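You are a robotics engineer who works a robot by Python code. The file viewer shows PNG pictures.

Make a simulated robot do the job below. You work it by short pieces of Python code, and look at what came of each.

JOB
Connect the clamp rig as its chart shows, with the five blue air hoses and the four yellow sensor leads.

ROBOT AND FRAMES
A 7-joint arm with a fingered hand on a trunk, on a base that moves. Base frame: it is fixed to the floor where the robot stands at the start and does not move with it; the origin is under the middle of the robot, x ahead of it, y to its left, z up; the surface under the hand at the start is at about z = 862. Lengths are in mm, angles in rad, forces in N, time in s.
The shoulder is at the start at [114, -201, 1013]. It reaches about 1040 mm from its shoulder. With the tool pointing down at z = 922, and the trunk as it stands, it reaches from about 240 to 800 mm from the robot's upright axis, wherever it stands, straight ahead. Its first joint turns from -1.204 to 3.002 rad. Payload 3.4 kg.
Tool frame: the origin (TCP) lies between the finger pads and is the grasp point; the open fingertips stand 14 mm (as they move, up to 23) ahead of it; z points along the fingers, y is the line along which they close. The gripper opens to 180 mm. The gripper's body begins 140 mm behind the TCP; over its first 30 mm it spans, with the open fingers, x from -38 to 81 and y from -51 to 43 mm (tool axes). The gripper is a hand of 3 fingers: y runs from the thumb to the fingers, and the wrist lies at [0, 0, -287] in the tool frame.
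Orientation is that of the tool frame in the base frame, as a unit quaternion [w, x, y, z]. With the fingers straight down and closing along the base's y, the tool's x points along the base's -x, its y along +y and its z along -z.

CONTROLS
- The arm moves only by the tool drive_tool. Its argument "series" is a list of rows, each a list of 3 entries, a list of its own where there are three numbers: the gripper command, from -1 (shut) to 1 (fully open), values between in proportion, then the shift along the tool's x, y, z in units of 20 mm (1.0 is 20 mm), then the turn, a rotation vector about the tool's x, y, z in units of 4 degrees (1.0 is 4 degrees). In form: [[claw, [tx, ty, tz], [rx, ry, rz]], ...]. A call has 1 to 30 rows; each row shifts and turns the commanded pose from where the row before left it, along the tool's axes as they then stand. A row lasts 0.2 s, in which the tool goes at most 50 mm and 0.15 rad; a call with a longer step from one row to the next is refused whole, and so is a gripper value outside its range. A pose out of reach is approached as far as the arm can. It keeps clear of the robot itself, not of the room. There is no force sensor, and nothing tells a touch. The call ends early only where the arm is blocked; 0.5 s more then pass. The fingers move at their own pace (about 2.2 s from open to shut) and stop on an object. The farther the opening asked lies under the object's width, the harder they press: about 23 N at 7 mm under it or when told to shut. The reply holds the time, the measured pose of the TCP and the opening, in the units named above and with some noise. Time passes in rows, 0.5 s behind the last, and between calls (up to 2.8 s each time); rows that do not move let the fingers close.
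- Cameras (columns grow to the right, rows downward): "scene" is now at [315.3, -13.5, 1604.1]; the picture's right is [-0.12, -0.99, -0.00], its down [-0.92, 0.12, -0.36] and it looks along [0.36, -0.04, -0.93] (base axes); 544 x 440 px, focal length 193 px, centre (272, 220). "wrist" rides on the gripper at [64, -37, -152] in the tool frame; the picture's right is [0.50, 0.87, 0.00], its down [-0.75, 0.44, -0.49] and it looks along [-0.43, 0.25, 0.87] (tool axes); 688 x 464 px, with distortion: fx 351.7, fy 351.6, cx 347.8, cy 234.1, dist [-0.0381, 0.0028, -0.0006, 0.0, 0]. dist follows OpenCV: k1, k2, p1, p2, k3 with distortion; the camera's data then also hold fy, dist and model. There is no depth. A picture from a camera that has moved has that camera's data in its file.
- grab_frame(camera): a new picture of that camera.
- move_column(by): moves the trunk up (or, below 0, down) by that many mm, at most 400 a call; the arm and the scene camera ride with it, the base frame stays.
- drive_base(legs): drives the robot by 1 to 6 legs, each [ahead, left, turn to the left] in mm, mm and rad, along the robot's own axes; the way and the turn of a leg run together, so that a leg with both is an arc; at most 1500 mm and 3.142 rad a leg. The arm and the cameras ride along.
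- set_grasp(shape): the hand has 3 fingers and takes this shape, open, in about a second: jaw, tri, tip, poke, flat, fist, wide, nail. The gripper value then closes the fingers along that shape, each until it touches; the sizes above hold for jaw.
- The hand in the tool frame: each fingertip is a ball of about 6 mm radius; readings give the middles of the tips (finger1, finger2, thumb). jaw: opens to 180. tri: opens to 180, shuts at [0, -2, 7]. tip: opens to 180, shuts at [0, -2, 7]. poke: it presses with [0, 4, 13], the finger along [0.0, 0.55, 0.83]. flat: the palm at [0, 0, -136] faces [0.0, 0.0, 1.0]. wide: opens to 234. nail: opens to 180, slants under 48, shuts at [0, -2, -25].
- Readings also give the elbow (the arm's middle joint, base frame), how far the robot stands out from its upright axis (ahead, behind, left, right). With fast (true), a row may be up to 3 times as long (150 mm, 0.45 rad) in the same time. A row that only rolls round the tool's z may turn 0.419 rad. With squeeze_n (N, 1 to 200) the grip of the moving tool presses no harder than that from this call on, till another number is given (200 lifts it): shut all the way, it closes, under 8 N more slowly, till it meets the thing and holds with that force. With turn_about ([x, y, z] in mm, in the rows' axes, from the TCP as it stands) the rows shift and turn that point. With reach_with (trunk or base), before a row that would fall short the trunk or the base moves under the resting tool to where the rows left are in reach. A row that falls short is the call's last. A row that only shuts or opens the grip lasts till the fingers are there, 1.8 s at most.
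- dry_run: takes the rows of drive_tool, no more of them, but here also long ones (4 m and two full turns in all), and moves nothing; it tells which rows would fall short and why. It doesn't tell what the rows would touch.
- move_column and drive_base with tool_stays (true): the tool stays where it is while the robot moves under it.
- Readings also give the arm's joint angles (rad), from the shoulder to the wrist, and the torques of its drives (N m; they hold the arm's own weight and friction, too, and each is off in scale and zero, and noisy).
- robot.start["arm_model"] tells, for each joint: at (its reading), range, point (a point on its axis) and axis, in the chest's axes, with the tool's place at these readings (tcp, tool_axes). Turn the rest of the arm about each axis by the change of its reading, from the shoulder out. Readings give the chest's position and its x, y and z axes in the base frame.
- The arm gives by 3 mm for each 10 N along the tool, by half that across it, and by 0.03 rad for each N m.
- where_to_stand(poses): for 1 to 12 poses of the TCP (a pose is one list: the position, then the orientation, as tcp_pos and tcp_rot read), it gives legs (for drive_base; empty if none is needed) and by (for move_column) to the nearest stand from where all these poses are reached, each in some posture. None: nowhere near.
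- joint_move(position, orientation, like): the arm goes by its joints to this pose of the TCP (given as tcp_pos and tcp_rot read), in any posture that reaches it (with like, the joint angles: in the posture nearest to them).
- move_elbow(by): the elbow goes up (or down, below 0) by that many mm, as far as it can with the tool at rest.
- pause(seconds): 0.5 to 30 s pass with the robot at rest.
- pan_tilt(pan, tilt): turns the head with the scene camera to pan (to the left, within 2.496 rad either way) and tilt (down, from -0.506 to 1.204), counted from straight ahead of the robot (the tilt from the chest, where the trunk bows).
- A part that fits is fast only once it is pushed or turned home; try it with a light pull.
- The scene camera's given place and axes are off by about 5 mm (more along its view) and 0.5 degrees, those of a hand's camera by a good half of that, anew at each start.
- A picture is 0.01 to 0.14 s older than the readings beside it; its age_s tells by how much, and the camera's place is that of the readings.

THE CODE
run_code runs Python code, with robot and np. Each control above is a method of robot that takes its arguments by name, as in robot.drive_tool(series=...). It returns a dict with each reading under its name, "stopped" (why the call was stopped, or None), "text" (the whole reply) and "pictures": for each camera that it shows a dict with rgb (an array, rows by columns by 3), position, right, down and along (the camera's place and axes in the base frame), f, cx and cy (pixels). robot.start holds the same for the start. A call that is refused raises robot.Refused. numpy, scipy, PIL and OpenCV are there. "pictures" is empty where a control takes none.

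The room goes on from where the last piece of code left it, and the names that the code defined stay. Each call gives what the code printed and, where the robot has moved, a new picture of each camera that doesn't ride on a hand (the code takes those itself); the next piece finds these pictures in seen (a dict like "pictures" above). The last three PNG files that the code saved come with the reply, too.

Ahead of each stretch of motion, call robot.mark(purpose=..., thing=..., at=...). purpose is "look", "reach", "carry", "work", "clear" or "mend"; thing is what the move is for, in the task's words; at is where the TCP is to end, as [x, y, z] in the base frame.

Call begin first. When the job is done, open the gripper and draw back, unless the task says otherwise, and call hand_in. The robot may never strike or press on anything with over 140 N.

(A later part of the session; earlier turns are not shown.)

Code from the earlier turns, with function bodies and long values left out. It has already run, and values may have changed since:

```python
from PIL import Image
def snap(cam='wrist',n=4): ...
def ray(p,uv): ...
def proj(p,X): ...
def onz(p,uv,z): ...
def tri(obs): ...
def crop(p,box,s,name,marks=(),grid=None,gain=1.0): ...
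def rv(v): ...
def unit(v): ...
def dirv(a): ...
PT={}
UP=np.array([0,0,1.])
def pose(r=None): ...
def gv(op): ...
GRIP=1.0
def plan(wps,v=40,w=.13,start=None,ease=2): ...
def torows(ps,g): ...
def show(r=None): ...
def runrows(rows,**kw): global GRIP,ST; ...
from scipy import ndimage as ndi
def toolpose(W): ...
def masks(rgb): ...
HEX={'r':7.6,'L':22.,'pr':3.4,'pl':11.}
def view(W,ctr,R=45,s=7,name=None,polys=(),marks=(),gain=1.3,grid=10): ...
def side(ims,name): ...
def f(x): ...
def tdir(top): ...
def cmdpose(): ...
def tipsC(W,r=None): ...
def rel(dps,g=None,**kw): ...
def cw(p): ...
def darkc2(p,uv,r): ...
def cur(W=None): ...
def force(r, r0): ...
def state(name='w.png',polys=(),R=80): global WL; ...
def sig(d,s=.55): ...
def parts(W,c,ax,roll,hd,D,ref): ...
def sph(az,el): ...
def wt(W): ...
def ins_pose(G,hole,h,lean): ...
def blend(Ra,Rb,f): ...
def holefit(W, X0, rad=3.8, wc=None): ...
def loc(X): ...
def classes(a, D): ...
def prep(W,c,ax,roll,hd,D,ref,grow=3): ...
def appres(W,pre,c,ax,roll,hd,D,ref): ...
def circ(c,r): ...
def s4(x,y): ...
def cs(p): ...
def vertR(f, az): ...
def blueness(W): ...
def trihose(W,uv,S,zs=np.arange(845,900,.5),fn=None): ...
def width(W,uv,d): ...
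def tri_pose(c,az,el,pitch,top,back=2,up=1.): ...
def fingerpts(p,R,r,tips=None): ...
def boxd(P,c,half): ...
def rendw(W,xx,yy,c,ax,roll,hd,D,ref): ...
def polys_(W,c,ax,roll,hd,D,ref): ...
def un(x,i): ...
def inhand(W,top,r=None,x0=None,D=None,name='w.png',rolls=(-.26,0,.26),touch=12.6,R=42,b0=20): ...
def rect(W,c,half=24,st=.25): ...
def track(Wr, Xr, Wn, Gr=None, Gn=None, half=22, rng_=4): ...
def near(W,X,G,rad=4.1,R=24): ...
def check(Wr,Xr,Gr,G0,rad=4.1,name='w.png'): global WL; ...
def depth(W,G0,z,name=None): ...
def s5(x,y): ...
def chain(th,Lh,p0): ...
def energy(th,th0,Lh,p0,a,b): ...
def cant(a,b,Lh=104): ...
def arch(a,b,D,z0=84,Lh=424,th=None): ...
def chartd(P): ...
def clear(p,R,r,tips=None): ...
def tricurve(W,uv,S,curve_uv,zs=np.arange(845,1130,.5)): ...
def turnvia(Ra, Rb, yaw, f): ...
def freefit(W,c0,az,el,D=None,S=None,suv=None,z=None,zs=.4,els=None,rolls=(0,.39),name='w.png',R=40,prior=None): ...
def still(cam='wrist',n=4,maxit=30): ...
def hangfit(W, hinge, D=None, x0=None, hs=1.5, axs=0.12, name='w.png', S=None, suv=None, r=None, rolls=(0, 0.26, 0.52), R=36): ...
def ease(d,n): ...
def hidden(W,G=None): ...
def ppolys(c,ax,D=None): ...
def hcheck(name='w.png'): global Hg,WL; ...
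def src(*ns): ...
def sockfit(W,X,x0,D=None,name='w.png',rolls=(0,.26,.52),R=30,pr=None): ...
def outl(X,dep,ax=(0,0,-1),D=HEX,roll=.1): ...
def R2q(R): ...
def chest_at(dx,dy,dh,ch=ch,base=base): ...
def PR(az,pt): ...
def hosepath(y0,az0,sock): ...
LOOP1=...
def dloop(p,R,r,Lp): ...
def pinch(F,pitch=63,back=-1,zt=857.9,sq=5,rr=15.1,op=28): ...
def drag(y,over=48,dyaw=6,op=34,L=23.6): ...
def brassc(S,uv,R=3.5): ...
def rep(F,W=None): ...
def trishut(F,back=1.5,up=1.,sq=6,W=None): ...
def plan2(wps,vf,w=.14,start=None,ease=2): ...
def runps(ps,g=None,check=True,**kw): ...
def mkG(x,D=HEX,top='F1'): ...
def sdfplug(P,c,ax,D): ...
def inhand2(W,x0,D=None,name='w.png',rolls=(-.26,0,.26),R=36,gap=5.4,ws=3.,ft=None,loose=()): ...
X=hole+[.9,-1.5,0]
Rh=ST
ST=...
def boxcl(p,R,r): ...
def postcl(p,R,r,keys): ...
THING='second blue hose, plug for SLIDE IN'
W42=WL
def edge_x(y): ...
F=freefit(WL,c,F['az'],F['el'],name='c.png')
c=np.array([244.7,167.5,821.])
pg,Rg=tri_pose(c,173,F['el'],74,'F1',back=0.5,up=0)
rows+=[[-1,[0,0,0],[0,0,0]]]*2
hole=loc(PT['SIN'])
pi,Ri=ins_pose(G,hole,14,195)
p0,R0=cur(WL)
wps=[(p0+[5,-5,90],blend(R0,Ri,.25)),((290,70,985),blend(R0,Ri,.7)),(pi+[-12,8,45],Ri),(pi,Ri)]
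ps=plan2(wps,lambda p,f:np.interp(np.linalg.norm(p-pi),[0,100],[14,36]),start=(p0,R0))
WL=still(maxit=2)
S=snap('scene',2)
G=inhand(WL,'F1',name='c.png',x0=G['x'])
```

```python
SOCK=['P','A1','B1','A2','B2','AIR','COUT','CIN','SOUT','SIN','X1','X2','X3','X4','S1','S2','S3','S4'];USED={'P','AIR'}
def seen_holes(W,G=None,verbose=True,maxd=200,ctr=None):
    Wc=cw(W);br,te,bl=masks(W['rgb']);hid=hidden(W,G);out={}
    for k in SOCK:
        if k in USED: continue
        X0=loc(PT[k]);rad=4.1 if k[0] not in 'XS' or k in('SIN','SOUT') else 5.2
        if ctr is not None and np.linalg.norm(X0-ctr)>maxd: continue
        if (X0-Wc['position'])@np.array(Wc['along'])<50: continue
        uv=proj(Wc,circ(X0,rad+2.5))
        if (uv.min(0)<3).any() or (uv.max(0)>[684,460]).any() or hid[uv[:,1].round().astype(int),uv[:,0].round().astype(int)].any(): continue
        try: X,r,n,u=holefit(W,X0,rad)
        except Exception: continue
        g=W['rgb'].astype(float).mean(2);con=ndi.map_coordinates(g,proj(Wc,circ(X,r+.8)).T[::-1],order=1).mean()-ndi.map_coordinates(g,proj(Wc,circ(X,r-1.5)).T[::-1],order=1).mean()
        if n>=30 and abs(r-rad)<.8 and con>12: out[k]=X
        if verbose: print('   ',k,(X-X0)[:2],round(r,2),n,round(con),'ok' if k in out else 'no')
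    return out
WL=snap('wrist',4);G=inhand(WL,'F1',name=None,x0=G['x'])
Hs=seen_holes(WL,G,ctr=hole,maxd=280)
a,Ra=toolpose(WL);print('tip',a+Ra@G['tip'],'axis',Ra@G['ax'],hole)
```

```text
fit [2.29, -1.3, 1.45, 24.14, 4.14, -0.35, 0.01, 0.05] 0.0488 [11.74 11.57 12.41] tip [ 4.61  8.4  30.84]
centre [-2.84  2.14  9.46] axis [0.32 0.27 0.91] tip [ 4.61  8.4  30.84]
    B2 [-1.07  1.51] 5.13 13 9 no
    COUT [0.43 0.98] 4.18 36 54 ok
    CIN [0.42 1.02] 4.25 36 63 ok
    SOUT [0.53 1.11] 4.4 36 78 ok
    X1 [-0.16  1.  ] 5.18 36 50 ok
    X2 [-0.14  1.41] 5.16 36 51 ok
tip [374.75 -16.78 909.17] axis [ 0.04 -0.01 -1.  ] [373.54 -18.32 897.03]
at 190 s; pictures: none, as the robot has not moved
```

```python
def holeest(W,G,key,verbose=False):
    h=loc(PT[key]);Hs=seen_holes(W,G,verbose,maxd=200,ctr=h);blue=not(key[0]=='X' or key in('S1','S2','S3','S4'))
    if not Hs: return None
    w=np.array([1/(np.linalg.norm(loc(PT[k])-h)+30)**2*(1 if (k[0]=='X' or k in('S1','S2','S3','S4'))!=blue else .3) for k in Hs]);d=np.array([Hs[k]-loc(PT[k]) for k in Hs])
    print('  holes',{k:(Hs[k]-loc(PT[k]))[:2].round(1).tolist() for k in Hs});return h+w@d/w.sum()
def align(W,G,X,h,n=3,rot=True):
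    a,Ra=toolpose(W);ax=Ra@G['ax'];R=rv(np.cross(ax,-UP))@Ra if rot else Ra;p=np.array(X)+[0,0,h]-R@G['tip']
    w=np.r_[0,np.cumsum(np.sin(np.pi*(np.arange(n)+.5)/n))];w/=w[-1];t0=a+Ra@G['tip'];t1=p+R@G['tip'];ps=[]
    for f in w:
        Rf=blend(Ra,R,f);t=t0+(t1-t0)*np.array([min(1,f*1.3),min(1,f*1.3),f]);ps.append((t-Rf@G['tip'],Rf))
    runrows(torows(ps,GRIP));show()
def peek(key,name='c.png'):
    global WL,G,X
    WL=snap('wrist',3);G=inhand(WL,'F1',name=None,x0=G['x'],D=G['D']);X=holeest(WL,G,key);a,Ra=toolpose(WL)
    e=a+Ra@G['tip']-X;print('tip-hole',e,'axis',Ra@G['ax'],'F',force(ST,Rh));G['im'].save(name);return e
X=holeest(WL,G,'SIN');robot.mark(purpose='work',thing='blue hose plug into SLIDE IN',at=(toolpose(WL)[0]-[0,0,24]).tolist())
align(WL,G,X,2.5);Rh=ST
e=peek('SIN')
```

```text
holes {'COUT': [0.4, 1.0], 'CIN': [0.4, 1.0], 'SOUT': [0.5, 1.1]}
t 191.2 tcp [369.4, -21.1, 933.0] open 14.0 tips [[8.1, 5.3, 6.7], [-13.3, 8.0, 7.0], [0.4, -10.3, 6.1]] 
  q [1.398, 2.304, -1.724, 1.895, -1.337, 0.84, 0.394] tq [-5.52, 4.56, 9.87, -1.24, 0.94, -0.05, -0.17] elbow [-89.2, 50.5, 1297.1] stop None
  fit [2.68, -1.73, 1.44, 23.7, 3.82, -0.35, 0.0, 0.03] 0.0496 [11.68 11.49 12.23] tip [ 4.5   8.25 31.1 ]
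centre [-2.88  2.19  9.64] axis [0.31 0.26 0.91] tip [ 4.5   8.25 31.1 ]
  holes {'COUT': [0.7, 1.7], 'CIN': [0.5, 1.7], 'SOUT': [0.3, 2.0]}
tip-hole [ 0.66 -0.07  3.7 ] axis [ 0.02 -0.   -1.  ] F [0. 0. 0.]
at 191 s; pictures: scene, c.png
```

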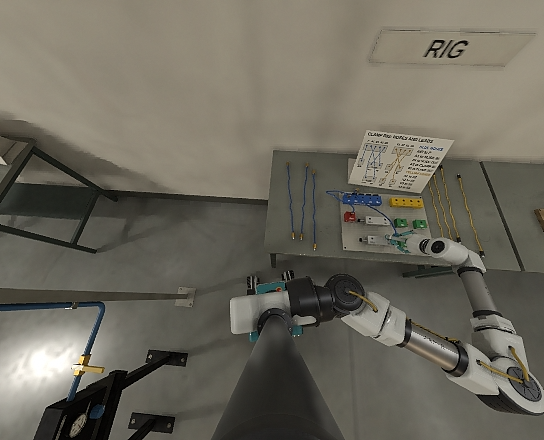

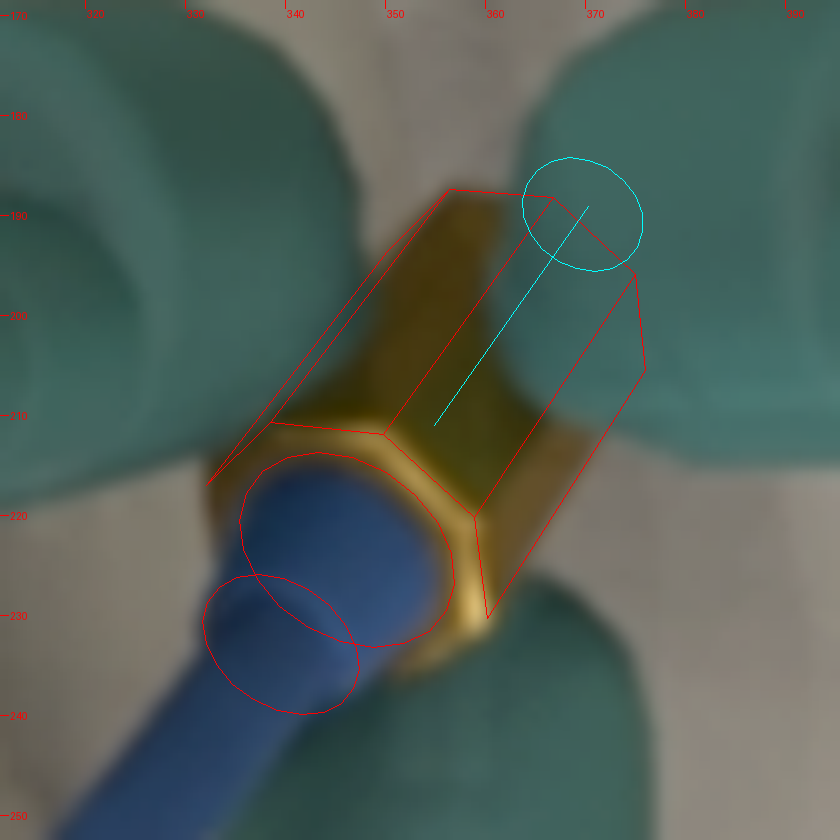

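```python
rel([[-e[0],-e[1],-1.5],[0,0,-3],[0,0,-3],[0,0,-2]])
e=peek('SIN')
```

```text
t 192.2 tcp [366.0, -20.6, 923.6] open 12.2 tips [[8.0, 5.7, 7.0], [-13.1, 7.5, 7.0], [-0.3, -11.1, 7.2]] 
  q [1.401, 2.302, -1.751, 1.892, -1.34, 0.819, 0.386] tq [-5.37, 4.24, 7.76, -1.05, 0.49, 0.13, -0.18] elbow [-85.6, 52.1, 1295.6] stop None
  fit [1.66, -1.24, 1.16, 19.14, 4.04, -0.3, 0.49, -0.28] 0.0502 [11.78 11.52 12.45] tip [ 2.83  6.79 31.08]
centre [-2.99  1.52  8.94] axis [0.25 0.22 0.94] tip [ 2.83  6.79 31.08]
  holes {'COUT': [0.7, -0.8], 'SOUT': [0.7, -0.9]}
tip-hole [ 1.02  0.78 -4.34] axis [ 0.09  0.02 -1.  ] F [-1.38  0.12  5.21]
at 192 s; pictures: scene, c.png
```

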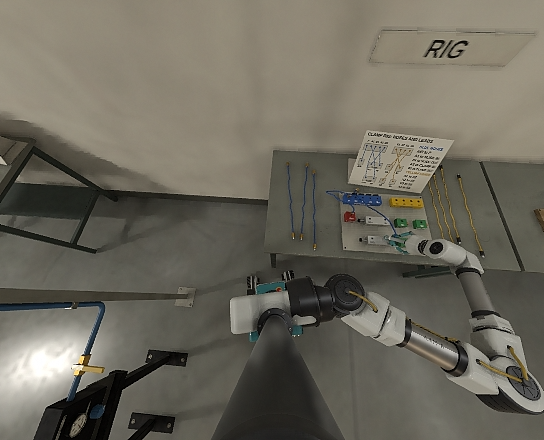

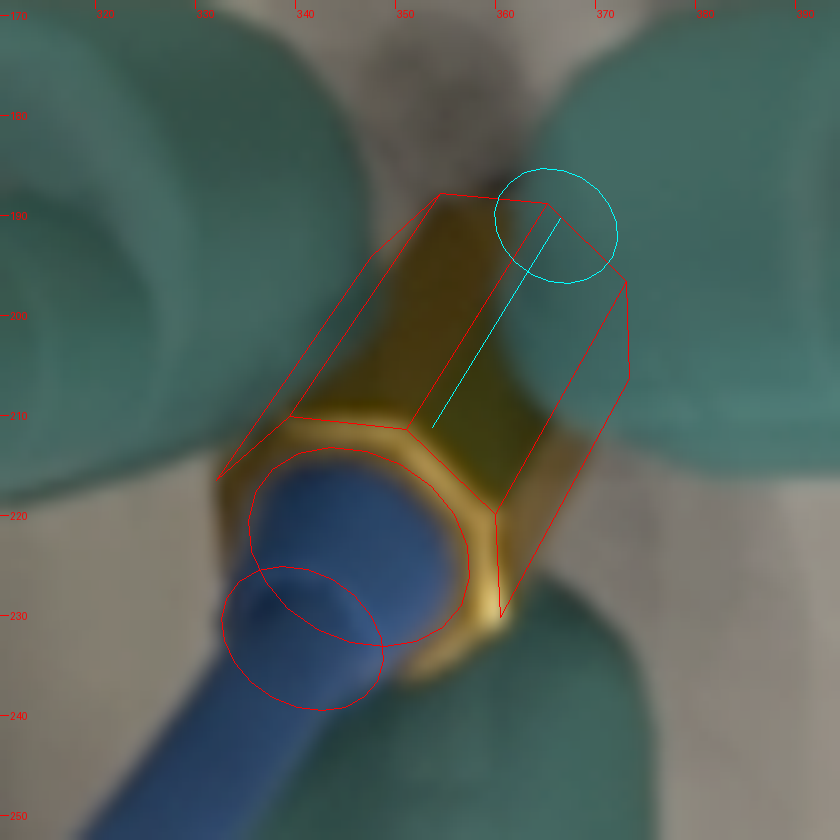

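```python
rel([[1.6,.4,-1],[.8,.2,-3],[0,0,-4],[0,0,-4],[0,0,-2.5]],squeeze_n=11)
e=peek('SIN')
```

```text
t 193.8 tcp [367.2, -19.6, 912.4] open 14.6 tips [[6.8, 5.1, 5.4], [-12.7, 6.2, 5.4], [-0.4, -9.4, 5.6]] 
  q [1.403, 2.286, -1.78, 1.883, -1.347, 0.789, 0.387] tq [-5.99, 1.76, 5.59, -0.55, 0.22, 0.31, -0.13] elbow [-82.7, 48.7, 1295.3] stop None
  fit [0.19, -1.62, 0.67, 22.23, 3.91, -0.24, -0.03, -0.01] 0.0521 [10.93 10.48 10.29] tip [ 3.18  6.37 27.9 ]
centre [-3.69  0.55  6.2 ] axis [0.29 0.25 0.92] tip [ 3.18  6.37 27.9 ]
  holes {'COUT': [0.1, -0.4], 'SOUT': [0.7, -0.1]}
tip-hole [  0.89   1.25 -12.82] axis [ 0.04  0.   -1.  ] F [-4.7  -0.78 12.67]
at 194 s; pictures: scene, c.png
```

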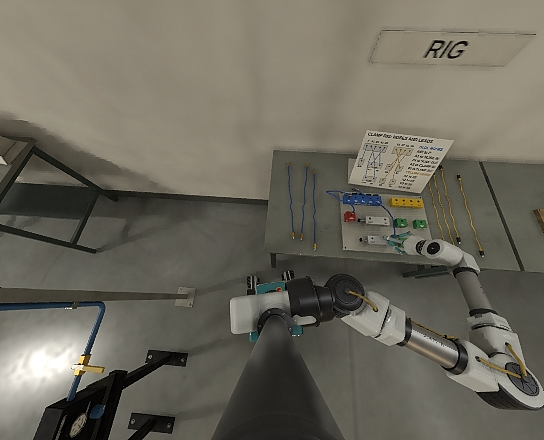

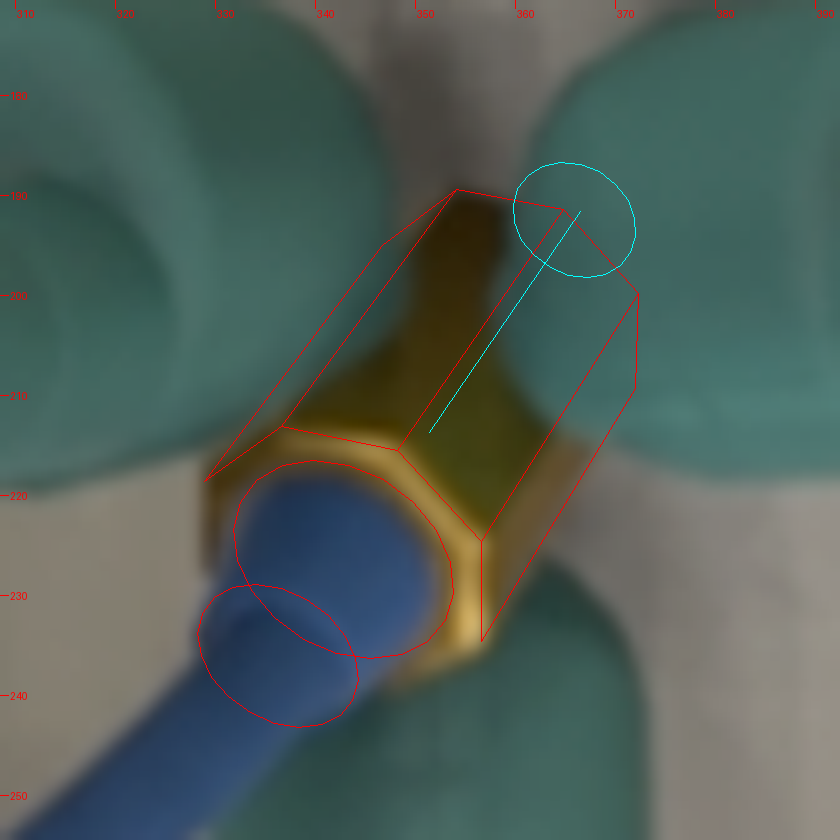

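```python
rel(ease([-.6,0,10.5],3),squeeze_n=8)
e=peek('SIN');S=snap('scene',3);crop(S,(320,160,420,260),9,'b.png',gain=1.3)
```

```text
t 195.4 tcp [369.2, -19.0, 915.0] open 13.7 tips [[9.4, 5.9, 6.5], [-11.7, 7.9, 7.5], [-0.4, -9.4, 5.6]] 
  q [1.393, 2.292, -1.763, 1.892, -1.346, 0.798, 0.394] tq [-4.59, 5.96, 11.78, -0.4, 1.21, -0.54, -0.08] elbow [-83.7, 48.2, 1299.4] stop None
  fit [1.61, -0.96, 0.97, 21.55, 3.05, -0.28, -0.1, 0.01] 0.0455 [11.58 11.27 11.02] tip [ 5.14  7.64 30.14]
centre [-1.7   2.25  8.32] axis [0.29 0.23 0.93] tip [ 5.14  7.64 30.14]
  holes {'COUT': [-1.0, -1.5], 'SOUT': [-0.2, -1.3]}
tip-hole [  1.2    1.17 -12.88] axis [ 0.05 -0.01 -1.  ] F [ 0.58 -0.01 -4.89]
at 195 s; pictures: scene, c.png, b.png
```

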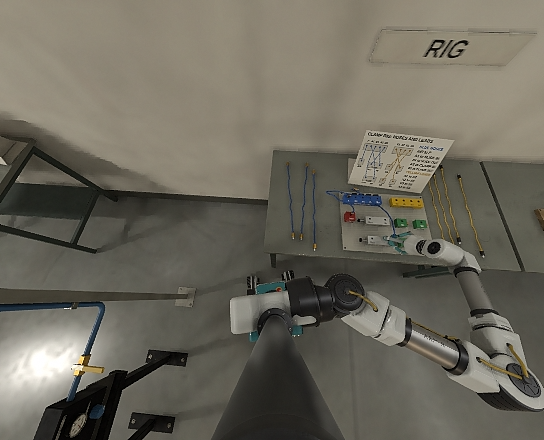

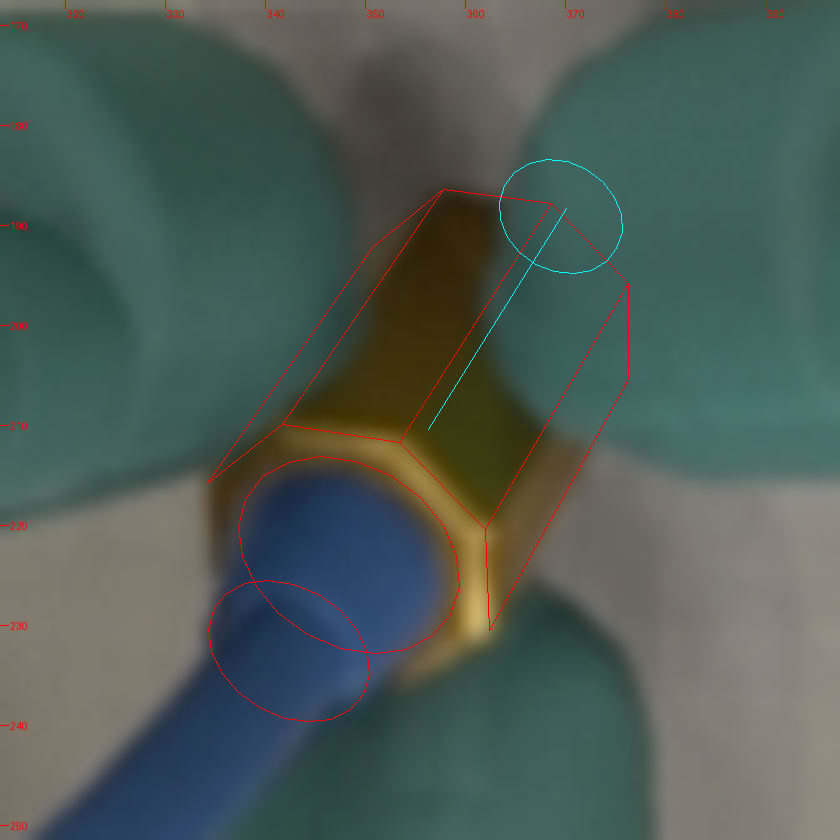

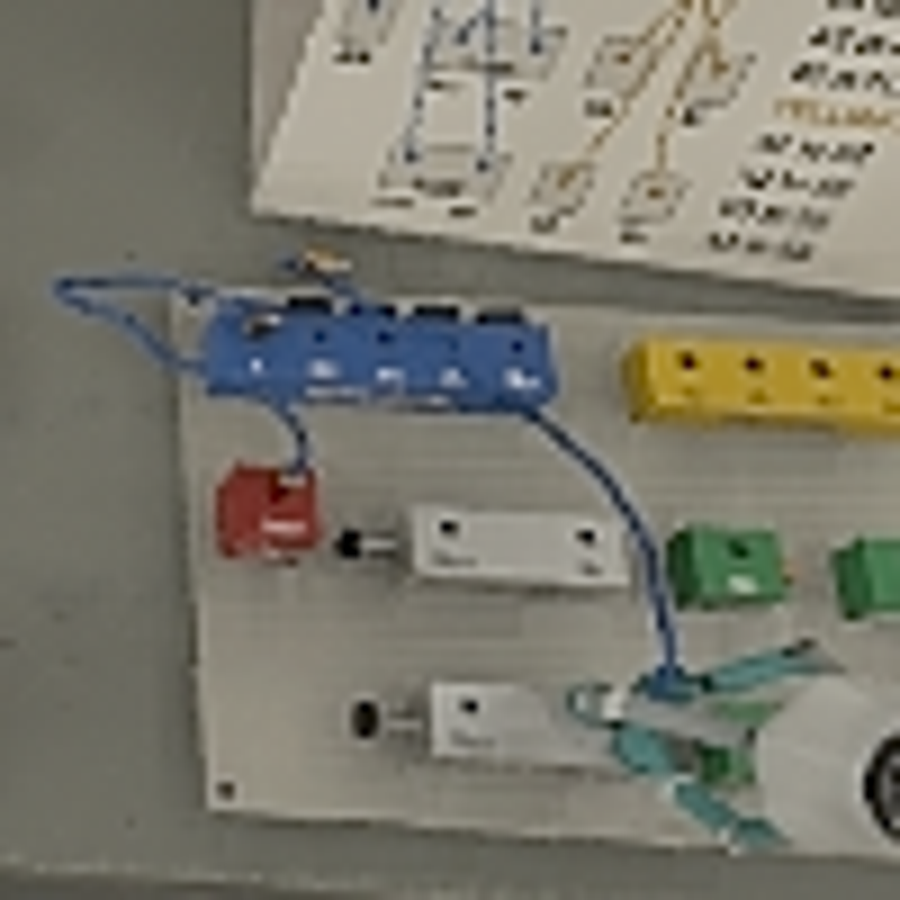

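```python
USED.add('SIN');print(onz(cs(S),(355.5,189.2),860),onz(cs(S),(352.2,189.4),862))
robot.mark(purpose='clear',thing='blue hose plug in SLIDE IN',at=[345,-28,985])
rel([[0,0,-1.5]],g=gv(36));p0,R0=pose();Rg=PR(15,85)
wps=[(p0+[-20,-6,55],R0),((360,-50,1090),turnvia(R0,Rg,180,.15)),((520,-20,1140),turnvia(R0,Rg,180,.6)),((670,80,1090),turnvia(R0,Rg,180,.95)),((688,95,965),Rg)]
ps=plan(wps,w=.145);print(len(ps),[clear(p,R,24) for p,R in ps[-3:]],[dloop(p,R,24,LOOP1) for p,R in ps[-6:]])
THING='second blue hose, plug for A1';robot.mark(purpose='reach',thing=THING,at=[690,100,875])
runps(ps)
WL=still(maxit=2);S=snap('scene',3);print(WL['d'])
Image.fromarray(WL['rgb']).resize((1376,928),Image.LANCZOS).save('a.png');crop(S,(320,160,420,260),9,'b.png',gain=1.3)
```

```text
[691.5   77.65 860.  ] [689.46  98.18 862.  ]
t 196.2 tcp [369.1, -20.4, 917.6] open 19.2 tips [[11.6, 8.0, 6.8], [-14.2, 9.8, 6.8], [-0.4, -13.6, 5.1]] 
  q [1.393, 2.292, -1.761, 1.892, -1.344, 0.798, 0.393] tq [-5.25, 4.79, 9.1, -0.44, 0.73, -0.16, -0.12] elbow [-82.6, 51.1, 1300.1] stop None
28 [{}, {}, {}] [157.0, 145.0, 129.0, 100.0, 84.0, 76.0]
t 202.5 tcp [688.4, 95.5, 963.6] open 37.4 tips [[21.3, 11.5, 6.9], [-20.6, 13.1, 7.2], [-0.6, -24.1, 7.1]] 
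  q [1.332, 1.204, -1.183, 1.14, -1.705, 1.569, -2.33] tq [18.34, 6.3, 9.56, 0.83, 0.9, 0.09, -0.15] elbow [305.7, 55.3, 1231.8] stop None
  rows 27 err [ 0.4  0.5 -1.4] [-0.34  0.14 -0.2 ]
4.807085582668577
at 203 s; pictures: scene, a.png, b.png
```

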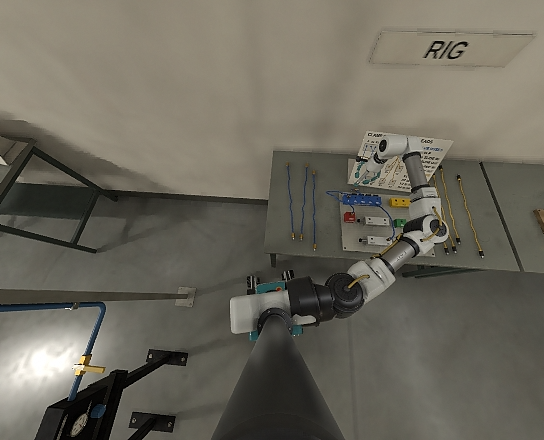

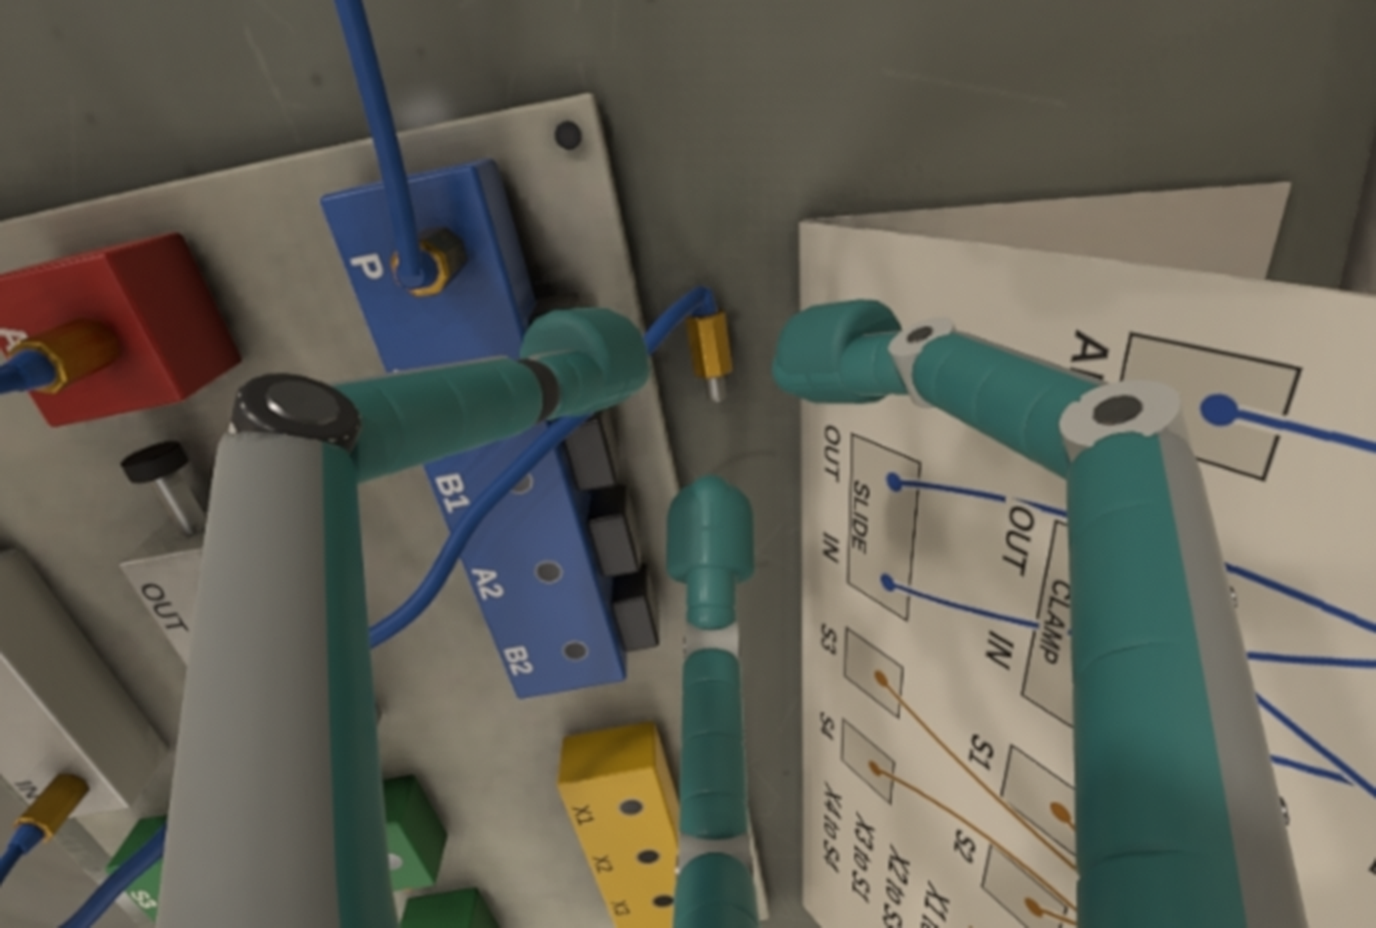

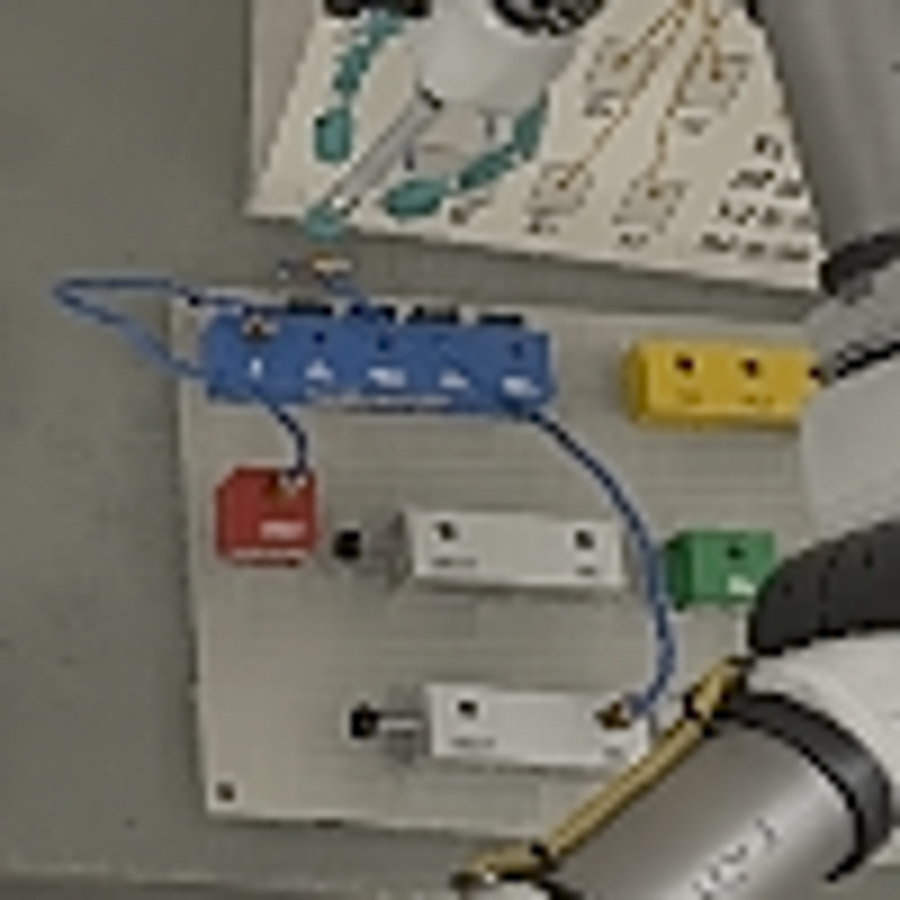

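```python
Wc=cw(WL);Sc=cs(S);W43=WL
F=freefit(WL,onz(Wc,(355,172),858.2),-85,0,z=858.2,els=2,name=None);hinge=F['c']-F['ax']*19.9;print(F['c'],F['az'],'hinge',hinge)
i2=view(Wc,(335,170),45,9,None,marks=[tuple(proj(Wc,hinge))],gain=1.5);side([F['im'],i2],'c.png')
view(Sc,(365,200),22,20,'b.png',gain=1.5)
cv=[(351.8,189.6),(356.5,191.5),(360,194),(368,199),(378,205.5),(385,212),(391,219),(394,229),(393,236)]
for uv in [(345,152),(335,161),(325,172),(290,208),(260,234),(232,265),(212,300),(190,318)]: print(uv,tricurve(Wc,uv,Sc,cv))
print('plate edge',onz(Wc,(296,48),862),onz(Wc,(316,140),862),onz(Wc,(339,236),862),'chart',onz(Wc,(400,111),851))
```

```text
fit [696.87, 81.69, 858.21, -93.42, 0.3, -0.26, 0.04, 1.11] 0.0456
  fit [697.28, 81.67, 858.23, -94.75, 0.3, 0.22, 0.28, 1.59] 0.0364
[697.28  81.67 858.23] -94.75276796245662 hinge [698.93 101.51 858.13]
(345, 152) (array([693.61,  97.09, 856.  ]), np.float64(0.02))
(335, 161) (array([684.8 ,  95.22, 865.5 ]), np.float64(0.04))
(325, 172) (array([676.02,  92.03, 874.5 ]), np.float64(0.03))
(290, 208) (array([647.51,  81.28, 896.5 ]), np.float64(0.02))
(260, 234) (array([626.34,  75.95, 913.  ]), np.float64(0.03))
(232, 265) (array([605.61,  66.24, 926.  ]), np.float64(0.03))
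(212, 300) (array([584.7 ,  47.99, 931.  ]), np.float64(0.04))
(190, 318) (array([572.36,  46.54, 942.5 ]), np.float64(0.06))
plate edge [681.27 173.28 862.  ] [675.81 113.01 862.  ] [670.21  32.72 862.  ] chart [740.94 113.87 851.  ]
at 203 s; pictures: c.png, b.png
```

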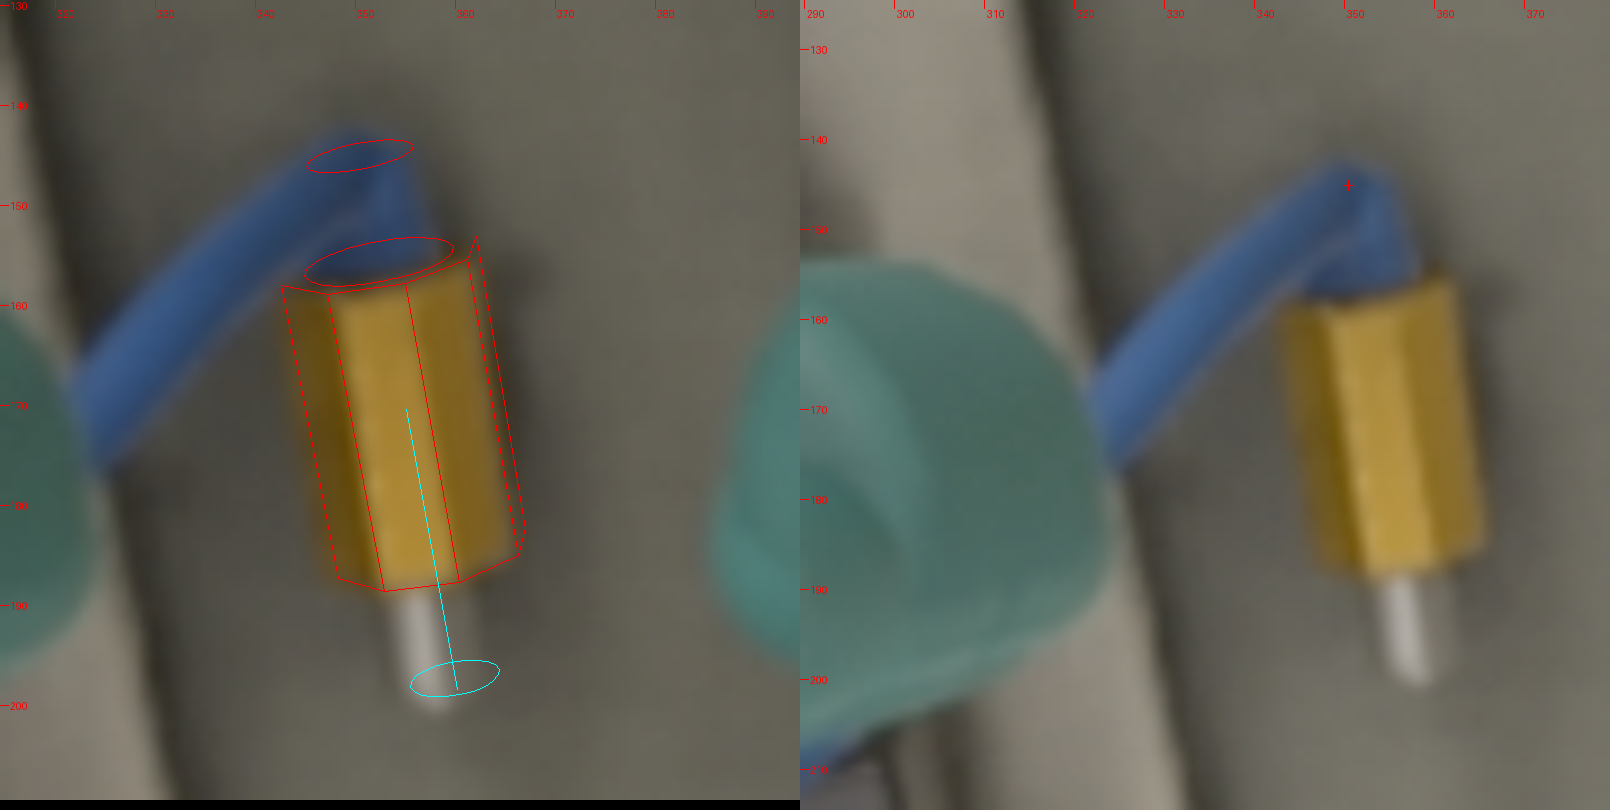

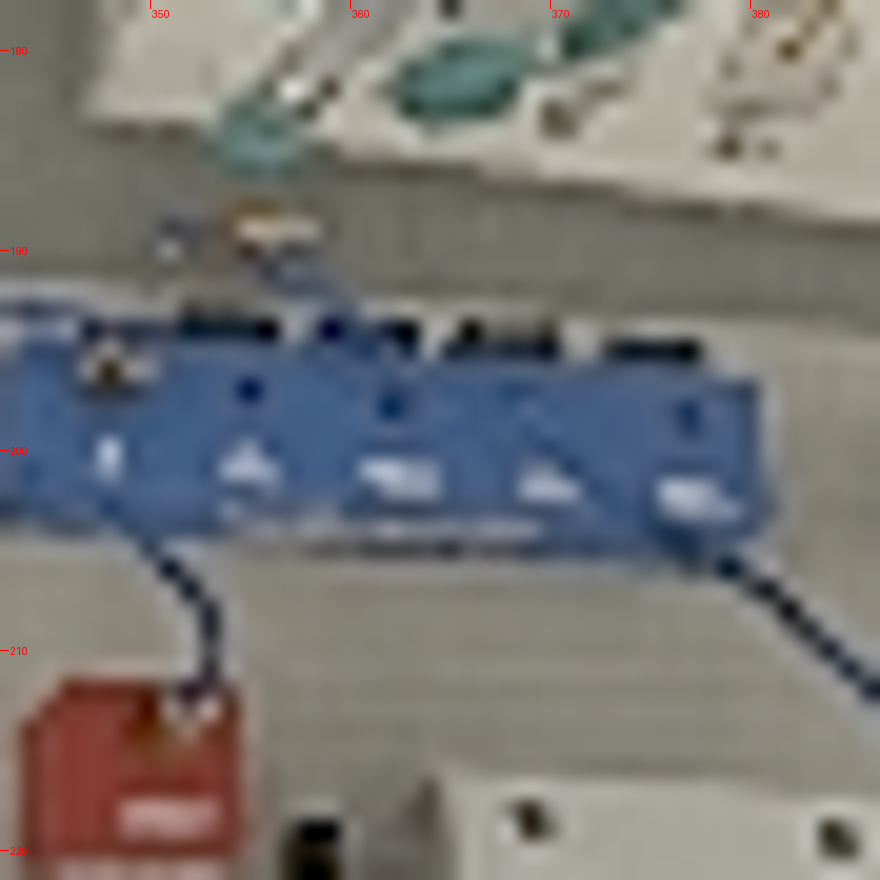

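```python
def hosedir(W,hinge,uv,el):
    o,d=ray(cw(W),uv);ts=np.linspace(100,400,3000);P=o+ts[:,None]*d-hinge;e=np.degrees(np.arcsin(P[:,2]/np.linalg.norm(P,axis=1)));i=np.where(e[:-1]*0+((e[:-1]-el)*(e[1:]-el)<=0))[0][-1];return unit(P[i])
def leanR(leanaz,lean,f1az):
    return rv(np.cross(UP,np.r_[dirv(leanaz),0])*np.radians(lean))@vertR('F1',f1az)
for el in (38,45,52): 
    hd=hosedir(WL,hinge,(330,166),el);print(el,hd,np.degrees(np.arctan2(hd[1],hd[0])),hinge+11*hd)
hd=hosedir(WL,hinge,(330,166),45)
for lean,f1 in ((10,-10),(12,0),(10,-20),(15,-10)):
    Rg=leanR(195,lean,f1);c=hinge+11.5*hd+[-.8,0,0];pg=c-Rg@[0,0,7.3];t=np.array([pg+Rg@(tdir(f)*15+[0,0,7.3]) for f in('F1','F2','T')]);t2=np.array([pg+Rg@(tdir(f)*8.5+[0,0,7.3]) for f in('F1','F2','T')])
    print(lean,f1,clear(pg,Rg,15),boxcl(pg,Rg,15),postcl(pg,Rg,15,['P']),sdfplug(t,F['c'],F['ax'],HEX)[0],sdfplug(t2,F['c'],F['ax'],HEX)[0])
```

```text
38 [-0.74 -0.27  0.62] -160.18768323124146 [690.79  98.57 864.92]
45 [-0.67 -0.21  0.71] -163.0511254737752 [691.51  99.25 865.93]
52 [-0.6  -0.14  0.79] -166.71539629111373 [692.35  99.95 866.81]
10 -10 {'table': 6.9, 'plate': 1.7, 'valve': 16.8, 'chart': 25.4} 3.2 {'P': 18.1} [ 6.04 10.42 20.79] [ 4.66  7.43 14.5 ]
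12 0 {'table': 6.9, 'plate': 2.4, 'valve': 16.2, 'chart': 27.1} 7.4 {'P': 7.2} [ 8.17  8.24 20.52] [ 6.14  6.27 14.33]
10 -20 {'table': 6.7, 'plate': -0.2, 'valve': 11.2, 'chart': 25.5} -1.3 {} [ 4.56 12.23 20.86] [ 3.34  8.38 14.51]
15 -10 {'table': 5.9, 'plate': 1.0, 'valve': 12.0, 'chart': 27.2} -0.7 {'P': 11.8} [ 6.73  9.89 20.77] [ 4.94  7.05 14.48]
at 203 s; pictures: none, as the robot has not moved
```

```python
Rg=leanR(195,12,1);c=hinge+11*hd+[-.8,0,0];pg=c-Rg@[0,0,7.3]
ps=plan2([(pg-Rg[:,2]*40,Rg),(pg,Rg)],lambda p,f:np.interp(np.linalg.norm(p-pg),[0,60],[10,26]),start=cur(WL))
runps(ps,g=lambda f:gv(np.interp(f,[0,.7],[36,19])))
WL=still(maxit=2);Wc=cw(WL);ft=tipsC(WL);print(ft,ft.mean(0),c)
F=freefit(WL,F['c'],F['az'],0,z=858.2,els=2,name=None,rolls=(.22,));hinge2=F['c']-F['ax']*19.9;print(hinge2)
view(Wc,(352,208),45,10,'c.png',marks=[tuple(proj(Wc,t)) for t in ft]+[tuple(proj(Wc,ft.mean(0)))],polys=[(np.array([hinge2+t*hd for t in (0,10,20,40)]),'yellow')],gain=1.7)
```

```text
t 205.0 tcp [689.7, 99.5, 871.7] open 18.1 tips [[13.6, 7.9, 7.2], [-13.1, 8.5, 6.5], [-0.3, -16.9, 6.9]] 
  q [1.112, 1.269, -1.19, 1.22, -1.63, 1.241, -2.086] tq [15.97, 10.9, 9.37, 0.44, 0.84, 0.18, -0.07] elbow [278.9, 42.6, 1204.2] stop None
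  rows 7 err [ 0.46  0.65 -1.37] [0.01 0.3  0.16]
[[706.12  99.15 868.06]
 [683.97  84.92 863.57]
 [681.73 113.27 864.31]] [690.61  99.11 865.31] [690.71  99.25 865.93]
  fit [698.04, 80.94, 858.21, -97.09, -0.56, 0.17, 0.93, -1.43] 0.0546
[700.49 100.69 858.41]
at 205 s; pictures: scene, c.png
```

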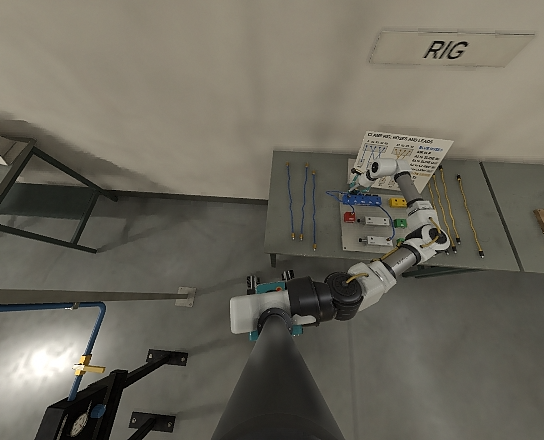

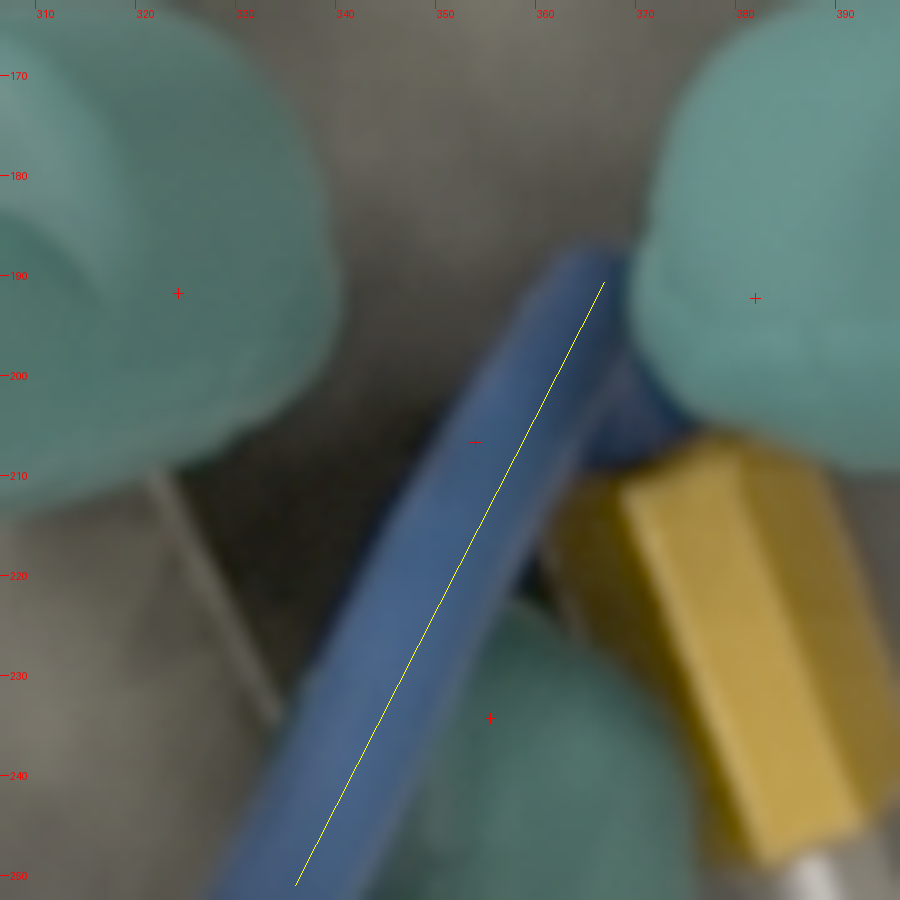

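```python
rel([[.3,0,0],[0,0,0]],g=-1,squeeze_n=8)
im=state('c.png',R=50)
```

```text
t 206.4 tcp [688.5, 100.4, 873.7] open 0.1 tips [[8.6, 6.1, 9.1], [-6.1, 1.6, 9.1], [0.0, -5.5, 9.9]] 
  q [1.112, 1.269, -1.189, 1.22, -1.63, 1.243, -2.086] tq [15.27, 9.82, 8.63, -0.27, 0.57, 0.12, -0.16] elbow [278.9, 42.6, 1204.2] stop None
tool [688.46  99.27 873.37] tipsW [[700.6, 99.0, 866.5], [686.0, 95.3, 863.4], [687.6, 104.5, 863.4]] radii [10.54  6.31  5.5 ] seps [15.4, 14.5, 9.4]
at 207 s; pictures: scene, c.png
```

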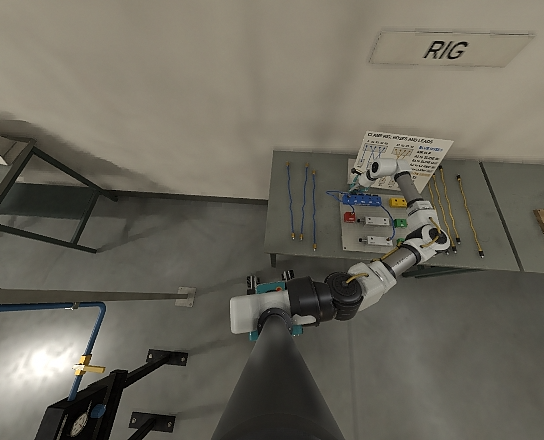

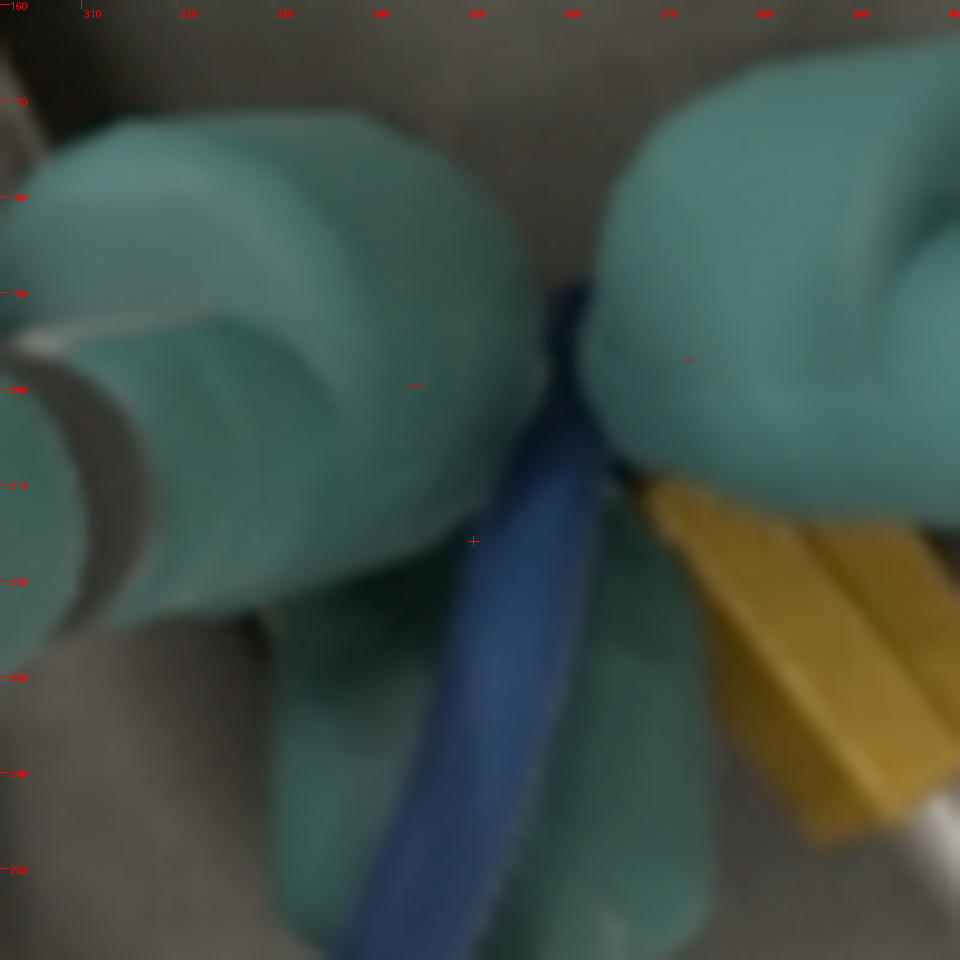

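```python
hole=loc(PT['A1']);Ri=leanR(80,8,18);p0,R0=cur(WL);pi=hole+[-3,-1,43.4+9+15]-Ri@[0,0,8]
wps=[(p0+[0,-3,70],blend(R0,Ri,.4)),(p0*.6+pi*.4+[0,0,70],blend(R0,Ri,.8)),(pi,Ri)]
ps=plan(wps,v=14,start=(p0,R0),ease=3);print(len(ps),[p.round(0).tolist() for p,R in ps])
robot.mark(purpose='carry',thing=THING,at=pi.tolist())
runps(ps,squeeze_n=16)
WL=still(maxit=8);print(WL['d'],WL['it'])
Hg=hangfit(WL,np.array([2,1,17.]),name='c.png',hs=2.5)
Image.fromarray(WL['rgb']).resize((1376,928),Image.LANCZOS).save('a.png')
```

```text
15 [[688.0, 100.0, 873.0], [688.0, 100.0, 877.0], [688.0, 99.0, 884.0], [688.0, 99.0, 894.0], [687.0, 98.0, 908.0], [686.0, 98.0, 922.0], [684.0, 98.0, 935.0], [681.0, 98.0, 949.0], [676.0, 99.0, 962.0], [666.0, 100.0, 971.0], [653.0, 102.0, 975.0], [639.0, 103.0, 976.0], [629.0, 104.0, 974.0], [622.0, 104.0, 973.0], [619.0, 105.0, 972.0]]
t 209.9 tcp [618.6, 103.0, 970.9] open 0.1 tips [[8.6, 6.1, 9.1], [-5.2, 1.4, 9.3], [0.8, -5.2, 7.7]] 
  q [1.328, 1.286, -1.196, 1.41, -1.799, 1.719, -2.204] tq [16.74, 5.25, 9.68, 0.19, 0.54, 0.38, -0.08] elbow [281.8, 39.3, 1235.8] stop None
  rows 14 err [-0.27 -1.6  -1.11] [ 0.12 -0.34 -0.19]
23.154458082403167 7
  fit [2.16, 0.5, 17.79, 0.02, 0.12, -0.09] 0.0538 tip [625.04  98.95 911.21] axis [ 0.1  -0.06 -0.99]
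  fit [2.16, 0.5, 17.79, 0.02, 0.12, -0.09] 0.0538 tip [625.04  98.95 911.21] axis [ 0.1  -0.06 -0.99]
  fit [2.16, 0.52, 17.81, 0.02, 0.12, 0.7] 0.0541 tip [625.05  98.92 911.19] axis [ 0.1  -0.06 -0.99]
at 213 s; pictures: scene, c.png, a.png
```

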